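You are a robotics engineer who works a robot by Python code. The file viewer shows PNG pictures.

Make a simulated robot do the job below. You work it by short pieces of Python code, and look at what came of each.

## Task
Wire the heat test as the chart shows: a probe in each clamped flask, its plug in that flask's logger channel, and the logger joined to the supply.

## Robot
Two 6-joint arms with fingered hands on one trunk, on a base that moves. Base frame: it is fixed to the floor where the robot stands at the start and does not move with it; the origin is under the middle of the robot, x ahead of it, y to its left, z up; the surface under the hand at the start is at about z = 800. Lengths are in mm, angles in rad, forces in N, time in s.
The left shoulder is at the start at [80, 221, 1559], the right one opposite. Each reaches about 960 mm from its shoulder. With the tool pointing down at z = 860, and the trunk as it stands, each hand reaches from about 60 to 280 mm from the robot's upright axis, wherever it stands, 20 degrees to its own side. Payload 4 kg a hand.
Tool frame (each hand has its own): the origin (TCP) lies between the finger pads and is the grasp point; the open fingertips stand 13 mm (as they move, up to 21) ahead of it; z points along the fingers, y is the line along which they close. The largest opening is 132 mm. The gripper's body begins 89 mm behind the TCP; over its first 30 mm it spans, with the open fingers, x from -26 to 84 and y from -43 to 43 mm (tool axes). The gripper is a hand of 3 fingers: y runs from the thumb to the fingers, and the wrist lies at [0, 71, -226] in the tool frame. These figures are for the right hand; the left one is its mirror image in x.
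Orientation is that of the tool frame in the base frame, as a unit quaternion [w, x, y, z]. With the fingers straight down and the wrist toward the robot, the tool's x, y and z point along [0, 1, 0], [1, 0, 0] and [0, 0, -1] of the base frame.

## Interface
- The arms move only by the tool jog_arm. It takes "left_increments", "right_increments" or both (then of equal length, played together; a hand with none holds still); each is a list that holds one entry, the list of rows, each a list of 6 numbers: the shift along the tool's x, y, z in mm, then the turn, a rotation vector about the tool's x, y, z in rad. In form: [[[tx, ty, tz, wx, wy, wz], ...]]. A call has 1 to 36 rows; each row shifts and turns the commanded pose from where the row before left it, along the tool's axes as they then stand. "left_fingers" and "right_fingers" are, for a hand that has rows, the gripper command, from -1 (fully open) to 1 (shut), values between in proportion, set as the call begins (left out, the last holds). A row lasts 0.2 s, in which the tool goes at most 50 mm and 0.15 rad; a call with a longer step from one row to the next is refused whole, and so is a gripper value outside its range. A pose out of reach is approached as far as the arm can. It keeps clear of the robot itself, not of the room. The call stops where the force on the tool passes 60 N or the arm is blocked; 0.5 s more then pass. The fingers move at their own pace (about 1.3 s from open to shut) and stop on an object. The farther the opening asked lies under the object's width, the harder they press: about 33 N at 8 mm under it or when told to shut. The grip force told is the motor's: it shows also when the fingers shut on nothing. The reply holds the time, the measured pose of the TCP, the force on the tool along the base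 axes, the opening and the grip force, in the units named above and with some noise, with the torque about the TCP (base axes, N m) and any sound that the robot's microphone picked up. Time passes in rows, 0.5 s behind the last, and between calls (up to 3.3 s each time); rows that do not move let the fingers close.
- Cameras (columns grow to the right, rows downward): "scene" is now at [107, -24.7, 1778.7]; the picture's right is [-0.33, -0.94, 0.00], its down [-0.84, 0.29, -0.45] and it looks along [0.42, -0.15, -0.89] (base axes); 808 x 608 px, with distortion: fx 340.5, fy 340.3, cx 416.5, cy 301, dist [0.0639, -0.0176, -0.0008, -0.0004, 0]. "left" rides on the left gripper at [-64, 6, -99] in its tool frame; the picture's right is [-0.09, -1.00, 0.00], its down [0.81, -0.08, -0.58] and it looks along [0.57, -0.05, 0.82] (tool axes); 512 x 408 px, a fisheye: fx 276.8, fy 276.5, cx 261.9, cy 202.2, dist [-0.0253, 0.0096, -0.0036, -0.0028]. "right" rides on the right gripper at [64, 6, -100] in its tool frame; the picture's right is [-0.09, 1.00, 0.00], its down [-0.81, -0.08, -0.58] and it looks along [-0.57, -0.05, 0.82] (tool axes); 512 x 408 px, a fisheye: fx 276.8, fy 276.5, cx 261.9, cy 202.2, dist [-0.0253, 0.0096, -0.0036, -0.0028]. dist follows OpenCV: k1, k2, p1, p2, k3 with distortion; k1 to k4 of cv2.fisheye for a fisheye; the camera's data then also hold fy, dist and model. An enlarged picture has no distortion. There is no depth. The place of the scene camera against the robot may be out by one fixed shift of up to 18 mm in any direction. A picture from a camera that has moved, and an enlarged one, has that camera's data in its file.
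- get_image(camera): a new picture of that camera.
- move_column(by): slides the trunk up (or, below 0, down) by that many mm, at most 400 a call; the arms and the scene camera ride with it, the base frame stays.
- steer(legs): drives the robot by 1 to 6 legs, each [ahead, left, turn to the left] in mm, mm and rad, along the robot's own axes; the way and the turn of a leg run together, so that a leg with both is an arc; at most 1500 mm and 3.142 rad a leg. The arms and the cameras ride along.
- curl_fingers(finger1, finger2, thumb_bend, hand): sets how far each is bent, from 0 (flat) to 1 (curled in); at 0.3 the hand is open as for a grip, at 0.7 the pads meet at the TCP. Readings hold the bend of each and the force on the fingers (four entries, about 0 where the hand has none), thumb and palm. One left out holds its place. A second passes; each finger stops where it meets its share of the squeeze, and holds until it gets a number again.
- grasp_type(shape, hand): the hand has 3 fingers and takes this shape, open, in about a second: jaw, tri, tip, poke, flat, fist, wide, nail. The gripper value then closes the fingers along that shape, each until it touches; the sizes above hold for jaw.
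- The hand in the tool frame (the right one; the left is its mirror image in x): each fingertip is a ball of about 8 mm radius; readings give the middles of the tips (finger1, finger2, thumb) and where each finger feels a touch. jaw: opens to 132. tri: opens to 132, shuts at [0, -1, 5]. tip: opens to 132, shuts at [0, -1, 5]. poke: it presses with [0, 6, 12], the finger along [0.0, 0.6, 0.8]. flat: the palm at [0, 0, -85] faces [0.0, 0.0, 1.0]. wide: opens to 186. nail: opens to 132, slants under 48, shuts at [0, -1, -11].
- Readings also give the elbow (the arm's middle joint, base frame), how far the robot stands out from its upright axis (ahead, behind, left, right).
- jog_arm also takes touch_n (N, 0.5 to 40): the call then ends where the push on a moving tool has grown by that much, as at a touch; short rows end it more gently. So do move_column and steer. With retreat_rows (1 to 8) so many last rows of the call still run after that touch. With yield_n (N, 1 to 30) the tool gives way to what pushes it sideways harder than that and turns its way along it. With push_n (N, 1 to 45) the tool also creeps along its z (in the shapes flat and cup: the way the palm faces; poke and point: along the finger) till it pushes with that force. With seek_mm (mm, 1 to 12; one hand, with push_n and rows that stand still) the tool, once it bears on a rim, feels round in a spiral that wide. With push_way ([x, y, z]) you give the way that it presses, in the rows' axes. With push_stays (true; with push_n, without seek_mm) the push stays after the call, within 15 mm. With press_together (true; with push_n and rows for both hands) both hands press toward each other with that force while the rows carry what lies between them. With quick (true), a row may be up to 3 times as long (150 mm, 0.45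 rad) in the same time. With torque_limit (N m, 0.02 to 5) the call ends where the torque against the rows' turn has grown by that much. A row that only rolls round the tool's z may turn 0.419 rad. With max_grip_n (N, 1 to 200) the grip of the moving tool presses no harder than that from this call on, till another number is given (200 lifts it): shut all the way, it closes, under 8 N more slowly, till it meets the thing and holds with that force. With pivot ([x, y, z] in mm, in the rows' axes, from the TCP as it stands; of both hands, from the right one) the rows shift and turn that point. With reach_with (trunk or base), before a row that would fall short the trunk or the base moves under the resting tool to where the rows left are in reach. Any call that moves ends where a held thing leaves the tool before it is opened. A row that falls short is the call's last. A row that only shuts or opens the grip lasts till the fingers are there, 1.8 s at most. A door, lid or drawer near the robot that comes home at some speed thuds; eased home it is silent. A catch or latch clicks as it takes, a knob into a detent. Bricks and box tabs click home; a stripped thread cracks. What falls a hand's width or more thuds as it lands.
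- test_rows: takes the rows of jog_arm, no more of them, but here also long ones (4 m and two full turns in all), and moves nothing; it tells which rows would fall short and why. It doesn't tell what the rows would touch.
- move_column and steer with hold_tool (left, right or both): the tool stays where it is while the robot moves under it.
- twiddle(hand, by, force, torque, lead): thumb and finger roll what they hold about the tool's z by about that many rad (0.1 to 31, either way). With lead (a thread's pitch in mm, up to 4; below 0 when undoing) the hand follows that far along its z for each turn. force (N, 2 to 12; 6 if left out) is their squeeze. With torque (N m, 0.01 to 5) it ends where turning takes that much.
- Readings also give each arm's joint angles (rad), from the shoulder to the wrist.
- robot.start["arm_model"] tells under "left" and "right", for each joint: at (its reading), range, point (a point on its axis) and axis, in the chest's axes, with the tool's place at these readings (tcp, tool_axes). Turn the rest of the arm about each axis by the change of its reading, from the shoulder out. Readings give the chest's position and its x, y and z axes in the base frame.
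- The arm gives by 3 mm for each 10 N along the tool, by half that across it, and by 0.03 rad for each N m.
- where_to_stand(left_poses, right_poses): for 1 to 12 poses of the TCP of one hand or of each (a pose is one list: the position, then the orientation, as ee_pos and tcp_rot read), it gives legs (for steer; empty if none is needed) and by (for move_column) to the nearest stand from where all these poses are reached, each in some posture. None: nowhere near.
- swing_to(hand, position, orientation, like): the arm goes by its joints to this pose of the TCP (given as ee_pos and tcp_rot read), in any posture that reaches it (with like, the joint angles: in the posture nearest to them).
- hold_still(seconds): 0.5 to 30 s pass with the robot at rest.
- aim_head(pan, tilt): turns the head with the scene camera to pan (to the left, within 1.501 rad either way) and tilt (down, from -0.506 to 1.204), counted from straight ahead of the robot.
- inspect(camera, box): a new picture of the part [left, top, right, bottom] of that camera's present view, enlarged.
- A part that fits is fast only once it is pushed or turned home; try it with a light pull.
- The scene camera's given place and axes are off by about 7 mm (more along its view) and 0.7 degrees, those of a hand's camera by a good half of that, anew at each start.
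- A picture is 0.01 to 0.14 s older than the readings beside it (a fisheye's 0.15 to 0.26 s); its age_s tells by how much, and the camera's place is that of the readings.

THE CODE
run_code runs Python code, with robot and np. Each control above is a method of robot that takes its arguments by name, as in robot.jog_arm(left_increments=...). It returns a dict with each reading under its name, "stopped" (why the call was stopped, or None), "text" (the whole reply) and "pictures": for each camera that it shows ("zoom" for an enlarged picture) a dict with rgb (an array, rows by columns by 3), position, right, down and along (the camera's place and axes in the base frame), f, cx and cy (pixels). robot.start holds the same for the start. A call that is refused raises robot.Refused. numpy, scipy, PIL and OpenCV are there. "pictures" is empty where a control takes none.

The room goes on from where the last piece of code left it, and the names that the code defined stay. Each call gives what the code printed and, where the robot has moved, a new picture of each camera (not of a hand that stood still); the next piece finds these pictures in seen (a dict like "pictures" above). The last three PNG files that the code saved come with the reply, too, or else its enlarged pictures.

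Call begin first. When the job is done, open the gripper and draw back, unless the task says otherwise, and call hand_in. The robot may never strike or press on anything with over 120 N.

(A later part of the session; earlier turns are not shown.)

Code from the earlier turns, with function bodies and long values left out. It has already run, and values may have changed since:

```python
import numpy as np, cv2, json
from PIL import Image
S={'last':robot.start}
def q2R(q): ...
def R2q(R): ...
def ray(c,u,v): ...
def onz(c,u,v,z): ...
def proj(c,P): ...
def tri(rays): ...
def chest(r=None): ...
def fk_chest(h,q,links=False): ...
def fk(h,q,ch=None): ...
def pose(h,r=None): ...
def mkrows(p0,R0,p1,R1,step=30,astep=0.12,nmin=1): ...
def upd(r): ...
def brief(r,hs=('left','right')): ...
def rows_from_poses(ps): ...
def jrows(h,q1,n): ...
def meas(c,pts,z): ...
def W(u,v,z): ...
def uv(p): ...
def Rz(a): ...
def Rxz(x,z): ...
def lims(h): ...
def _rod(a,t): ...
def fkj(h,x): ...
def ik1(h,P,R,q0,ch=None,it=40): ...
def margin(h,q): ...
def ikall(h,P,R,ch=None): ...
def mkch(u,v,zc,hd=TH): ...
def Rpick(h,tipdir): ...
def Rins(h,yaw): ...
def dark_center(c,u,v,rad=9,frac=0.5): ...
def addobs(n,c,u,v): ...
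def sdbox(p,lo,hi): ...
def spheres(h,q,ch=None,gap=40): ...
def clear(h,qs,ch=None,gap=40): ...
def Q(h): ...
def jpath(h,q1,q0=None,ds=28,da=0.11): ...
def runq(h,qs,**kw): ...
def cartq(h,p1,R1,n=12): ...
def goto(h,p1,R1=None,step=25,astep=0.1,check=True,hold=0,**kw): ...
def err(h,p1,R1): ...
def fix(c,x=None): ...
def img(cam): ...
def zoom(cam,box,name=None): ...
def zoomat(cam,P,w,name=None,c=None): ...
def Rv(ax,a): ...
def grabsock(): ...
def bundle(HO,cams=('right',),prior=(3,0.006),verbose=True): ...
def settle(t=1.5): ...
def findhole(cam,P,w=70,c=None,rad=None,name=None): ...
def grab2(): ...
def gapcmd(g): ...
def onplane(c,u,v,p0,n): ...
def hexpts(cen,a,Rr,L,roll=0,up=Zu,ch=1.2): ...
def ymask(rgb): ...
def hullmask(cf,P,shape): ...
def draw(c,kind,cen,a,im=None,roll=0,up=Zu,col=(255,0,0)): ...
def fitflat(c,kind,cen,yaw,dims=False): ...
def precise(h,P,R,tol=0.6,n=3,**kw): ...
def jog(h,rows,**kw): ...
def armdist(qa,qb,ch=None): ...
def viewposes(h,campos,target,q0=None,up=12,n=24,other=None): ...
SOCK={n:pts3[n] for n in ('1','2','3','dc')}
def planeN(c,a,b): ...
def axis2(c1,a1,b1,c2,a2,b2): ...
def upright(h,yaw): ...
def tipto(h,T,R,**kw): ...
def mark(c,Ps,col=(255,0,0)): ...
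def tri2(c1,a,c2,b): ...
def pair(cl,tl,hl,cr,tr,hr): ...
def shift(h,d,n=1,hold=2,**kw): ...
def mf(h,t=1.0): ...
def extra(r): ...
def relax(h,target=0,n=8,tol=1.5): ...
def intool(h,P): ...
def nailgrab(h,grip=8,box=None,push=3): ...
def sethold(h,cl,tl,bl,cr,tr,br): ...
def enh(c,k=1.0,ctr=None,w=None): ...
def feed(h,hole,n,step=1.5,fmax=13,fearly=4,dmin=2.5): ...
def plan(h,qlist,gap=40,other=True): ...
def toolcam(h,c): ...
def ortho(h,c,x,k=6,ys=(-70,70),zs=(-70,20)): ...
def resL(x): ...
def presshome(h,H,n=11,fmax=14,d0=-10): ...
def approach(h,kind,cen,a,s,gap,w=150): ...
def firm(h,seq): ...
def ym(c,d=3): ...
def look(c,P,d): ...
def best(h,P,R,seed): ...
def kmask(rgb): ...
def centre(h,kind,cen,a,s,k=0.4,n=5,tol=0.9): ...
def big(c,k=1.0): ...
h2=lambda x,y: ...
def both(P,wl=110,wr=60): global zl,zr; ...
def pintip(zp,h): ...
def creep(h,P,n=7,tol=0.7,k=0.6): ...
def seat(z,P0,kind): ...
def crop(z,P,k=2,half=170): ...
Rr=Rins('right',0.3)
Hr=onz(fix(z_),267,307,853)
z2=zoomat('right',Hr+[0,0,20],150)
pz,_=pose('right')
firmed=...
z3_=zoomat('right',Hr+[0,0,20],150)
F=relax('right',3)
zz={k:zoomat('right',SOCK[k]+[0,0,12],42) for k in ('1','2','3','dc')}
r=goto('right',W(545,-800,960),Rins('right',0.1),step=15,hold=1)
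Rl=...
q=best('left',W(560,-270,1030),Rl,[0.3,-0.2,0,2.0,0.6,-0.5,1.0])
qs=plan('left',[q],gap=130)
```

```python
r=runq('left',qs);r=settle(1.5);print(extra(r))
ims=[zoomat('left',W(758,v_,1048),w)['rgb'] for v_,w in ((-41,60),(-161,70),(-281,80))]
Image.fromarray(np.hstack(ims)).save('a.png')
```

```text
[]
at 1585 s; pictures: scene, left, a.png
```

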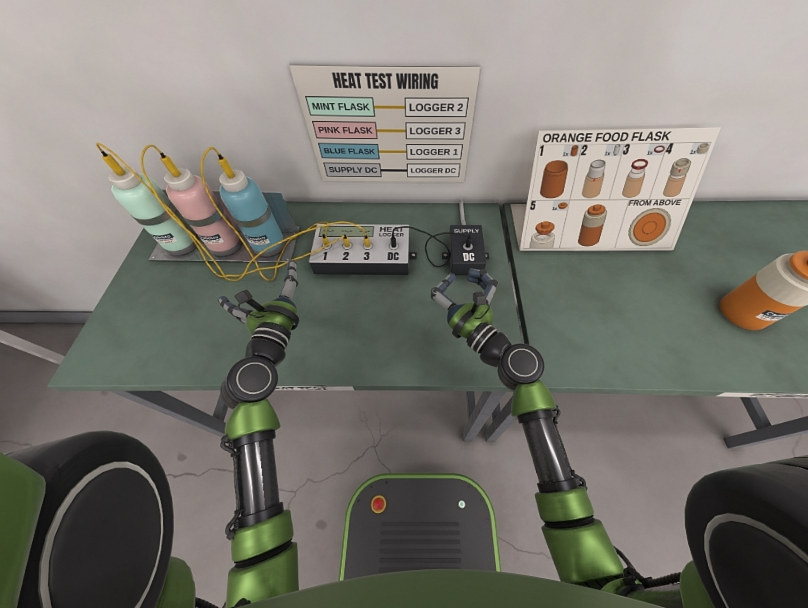

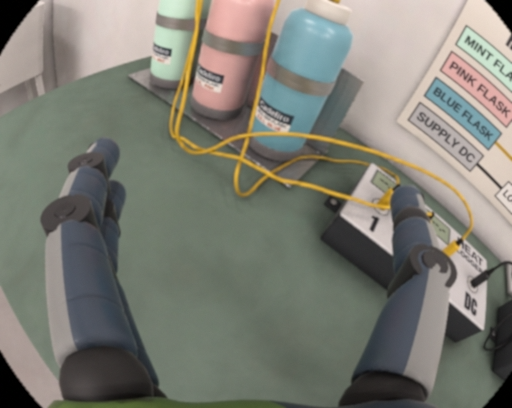

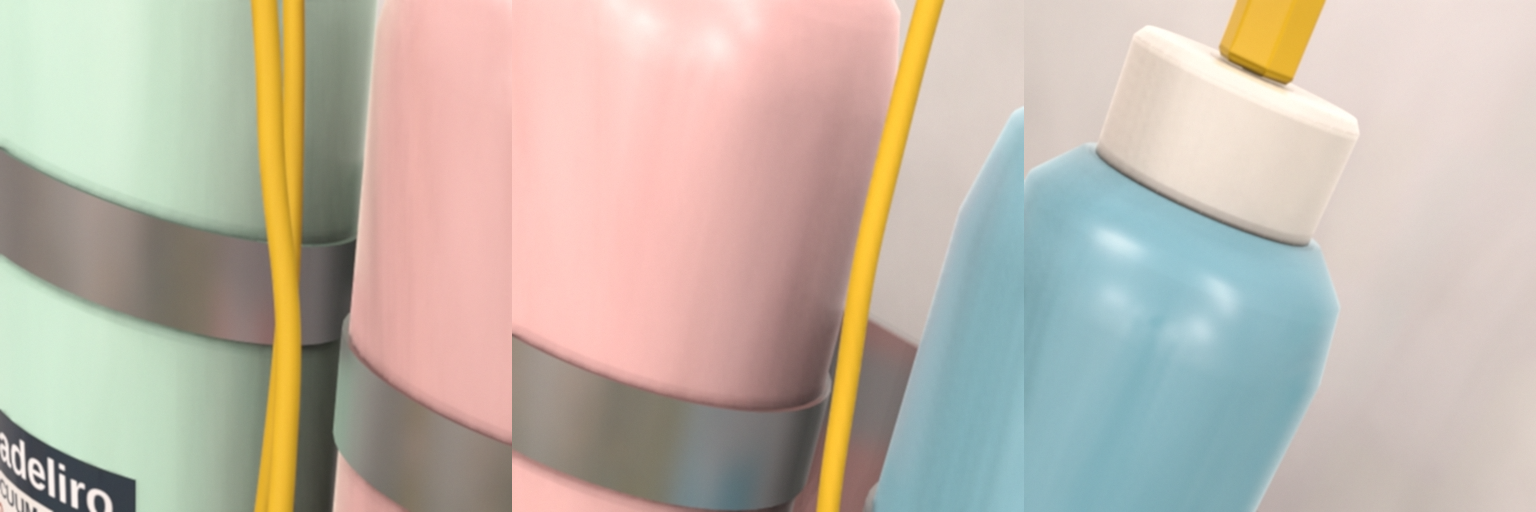

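```python
print(S['last']['text']);print(np.round(Q('left'),2),uv(pose('left')[0]),np.round(q,2))
qs=plan('left',[q],gap=130)
rows=rows_from_poses([fk('left',x)[:2] for x in qs])
t=robot.test_rows(left_increments=[rows]);print(t['text'])
```

```text
time_s: 1584.9
left_ee_pos: [603.1, -190.5, 964.8]
left_tcp_rot: [0.578, -0.403, 0.68, 0.206]
left_ft_force: [0.0, 0.2, -0.7]
left_mean force: [-0.23, -0.06, -0.07]
left_moment: [-0.03, -0.03, 0.02]
left_finger_gap: 132.0
left_gripper_force: 0.0
left_shape: nail
left_bend: [0.3, 0.29, 0.29]
left_finger forces: [0.1, 0.0, 0.0, 0.0, 0.1, 0.1]
left_fingertips: [[-12.0, 73.9, 6.3], [11.9, 74.4, 5.2], [0.1, -74.9, 4.8]]
left_joint angles: [0.278, -0.435, 0.0, 2.213, 1.014, -0.504, 0.89]
left_elbow: [126.4, -516.4, 975.9]
right_ee_pos: [777.9, -573.7, 962.4]
right_tcp_rot: [-0.155, 0.691, 0.15, 0.69]
right_ft_force: [-0.1, 0.0, 0.3]
right_mean force: [0.11, 0.01, 0.08]
right_moment: [-0.02, 0.01, -0.02]
right_finger_gap: 27.1
right_gripper_force: 0.1
right_shape: nail
right_bend: [0.67, 0.67, 0.48]
right_finger forces: [0.0, 0.0, 0.1, 0.0, 0.0, 0.1]
right_fingertips: [[12.4, 21.7, -11.2], [-11.5, 20.9, -10.3], [-0.5, -22.1, -12.6]]
right_joint angles: [-0.168, -0.328, 0.0, 1.998, 1.442, -0.63, 0.168]
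right_elbow: [301.4, -899.7, 963.4]
trunk travel left (down, up): [-584.0, 256.0]
robot x, y, heading: [227.4, -682.5, 0.344]
stands out: [574.0, 290.0, 415.0, 303.0]
chest position: [227.1, -678.7, 1332.5]
chest axes: [[0.9426, 0.334, -0.0008], [-0.334, 0.9426, -0.0001], [0.0007, 0.0004, 1.0]]
head pan, tilt: [0.0, 1.0]
[ 0.28 -0.44  0.    2.21  1.01 -0.5   0.89] [ 506.19 -379.2   964.8 ] [ 0.56 -0.16  0.    1.89  1.67 -0.71 -0.14]
9 rows; clear {'slack2': (77, 'th', 6), 'hang': (57, 'th', 8)} arms 251 margin 0.35
left hand would fall short: row 1, 2, 3, 4, 5, 6, 7, 8 (row 1: the arm would meet the robot's body; short by 15.0 mm and 0.052 rad; another posture of the arm reaches the last pose; with reach_with the robot looks for a place from which the rows are in reach)
left fingertips at the last pose, as now bent (base frame): [[569.0, -18.0, 1041.0], [572.0, -15.0, 1017.0], [684.0, -112.0, 1028.0]]
at 1585 s; pictures: scene
```

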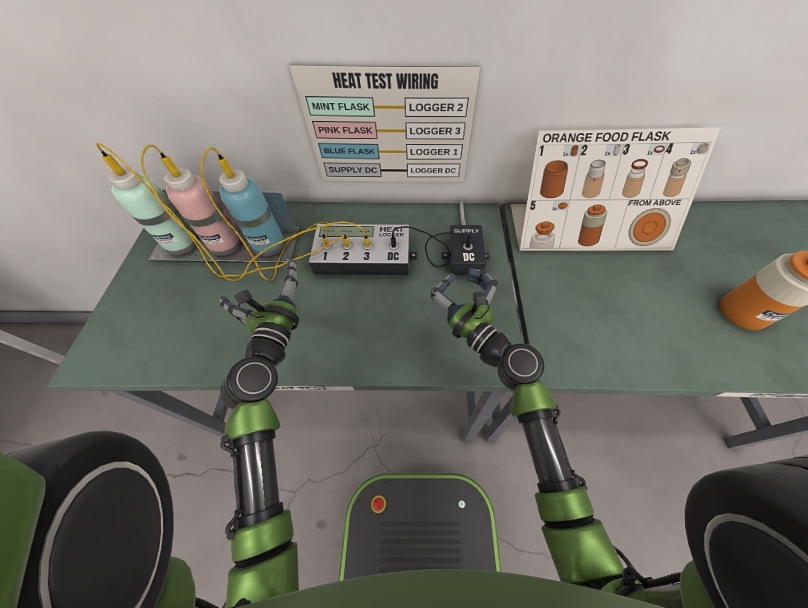

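```python
qw=np.array([0.22,-0.2,0,2.1,1.0,-0.5,0.9]);print(uv(fk('left',qw)[0]))
q=best('left',W(565,-300,1040),Rl,q)
qs=plan('left',[qw,q],gap=130);c_=clear('left',qs,gap=130)
rows=rows_from_poses([fk('left',x)[:2] for x in qs])
t=robot.test_rows(left_increments=[rows]);print(t['text'])
if 'fall short' not in t['text'] and min([v[0] for v in c_.values()]+[80])>25:
    r=runq('left',qs);print(extra(r));r=settle(1.5)
    ims=[zoomat('left',W(758,v_,1048),w)['rgb'] for v_,w in ((-41,60),(-161,70),(-281,80))]
    Image.fromarray(np.hstack(ims)).save('a.png')
```

```text
[ 587.31 -383.88 1019.77]
[ 0.47 -0.19  0.    1.94  1.63 -0.62 -0.1 ] 0.01 0.62
13 rows; clear {'slack2': (76, 'th', 6), 'hang': (77, 'th', 12)} arms 251 margin 0.35
every row is in reach
left fingertips at the last pose, as now bent (base frame): [[583.0, -45.0, 1050.0], [586.0, -41.0, 1027.0], [699.0, -139.0, 1038.0]]
[]
at 1589 s; pictures: scene, left, a.png
```

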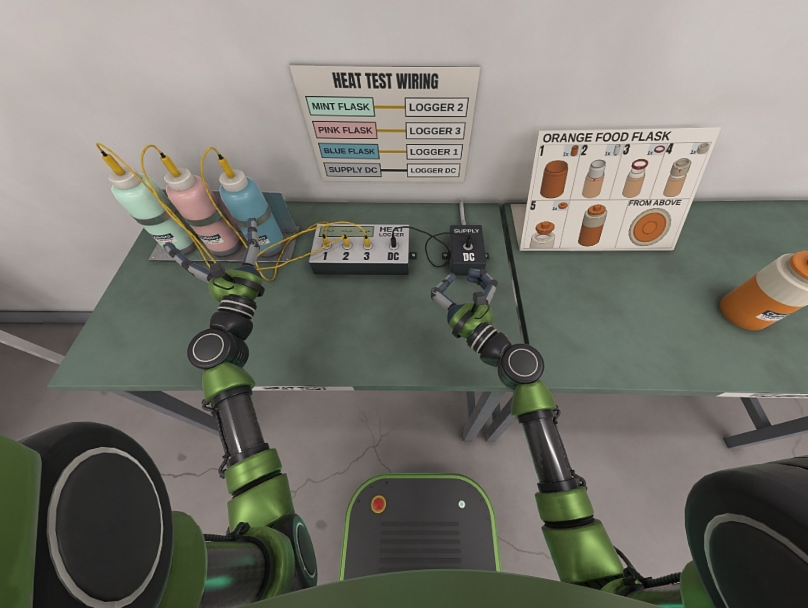

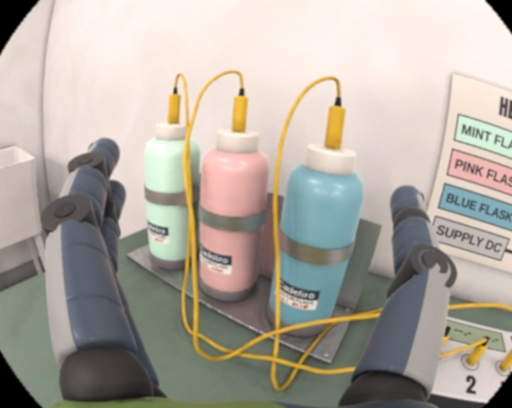

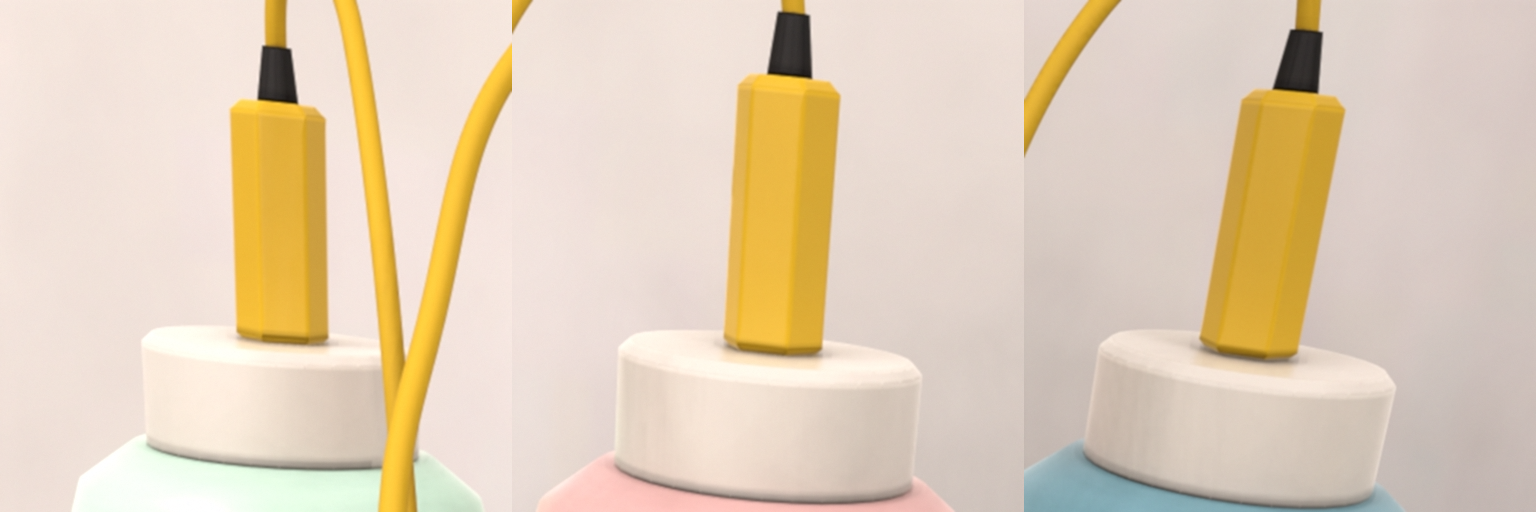

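```python
r=jog('right',[[0]*6]*6,right_fingers=-1.0,max_grip_n=200)
r=upd(robot.steer(legs=[[-80,0,0]]));print(r['stopped'],extra(r))
r=settle(5);print(extra(r),uv(pose('left')[0]),uv(pose('right')[0]),r['left_finger_gap'],r['right_finger_gap'])
z=zoom('scene',[90,40,520,300],'a.png')
z=zoom('scene',[300,180,500,280],'b.png')
```

```text
None []
[] [ 491.78 -299.67 1037.1 ] [ 465.91 -799.    962.  ] 132.0 131.0
at 1599 s; pictures: scene, right, left, a.png, b.png
```

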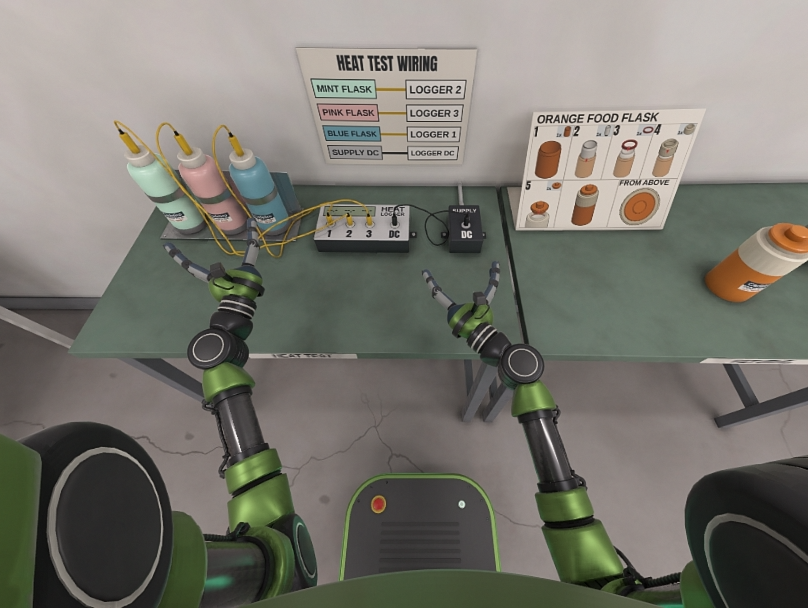

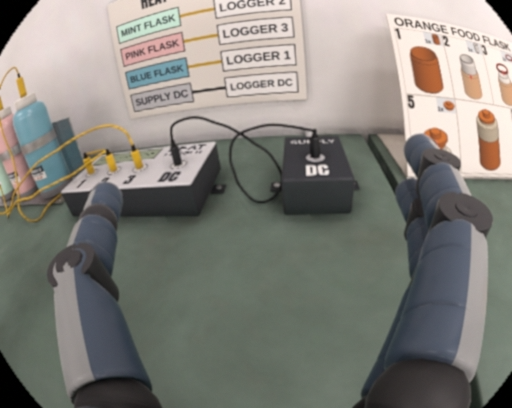

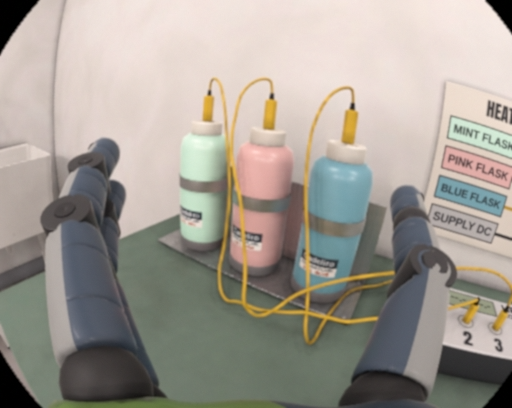

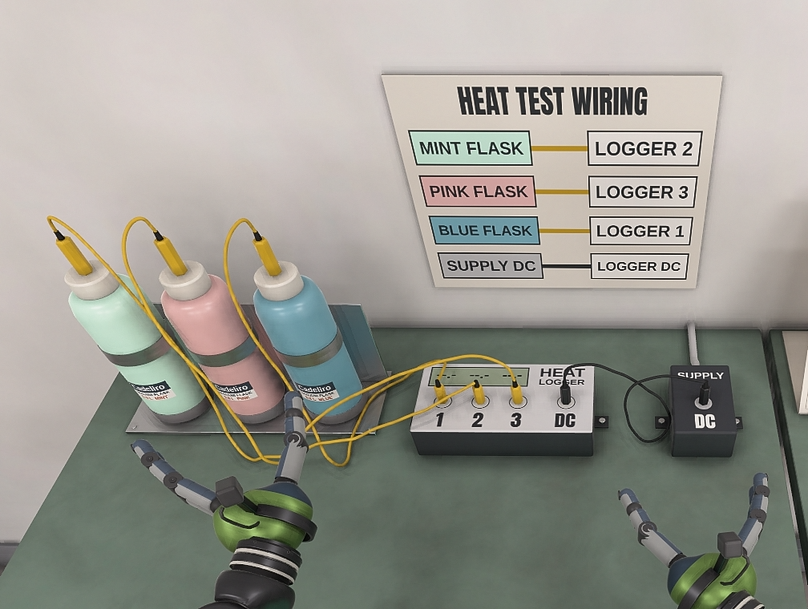

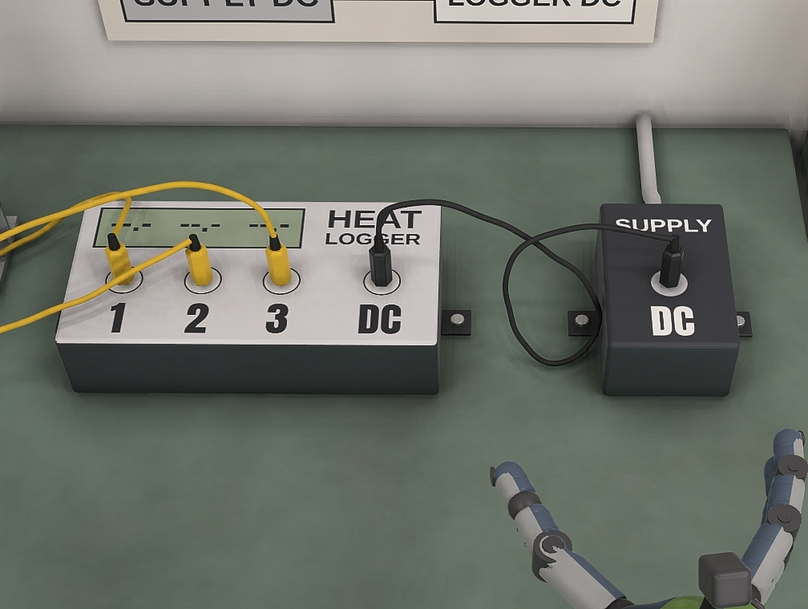

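Request:
hand_in()

```text
Handed in.
```

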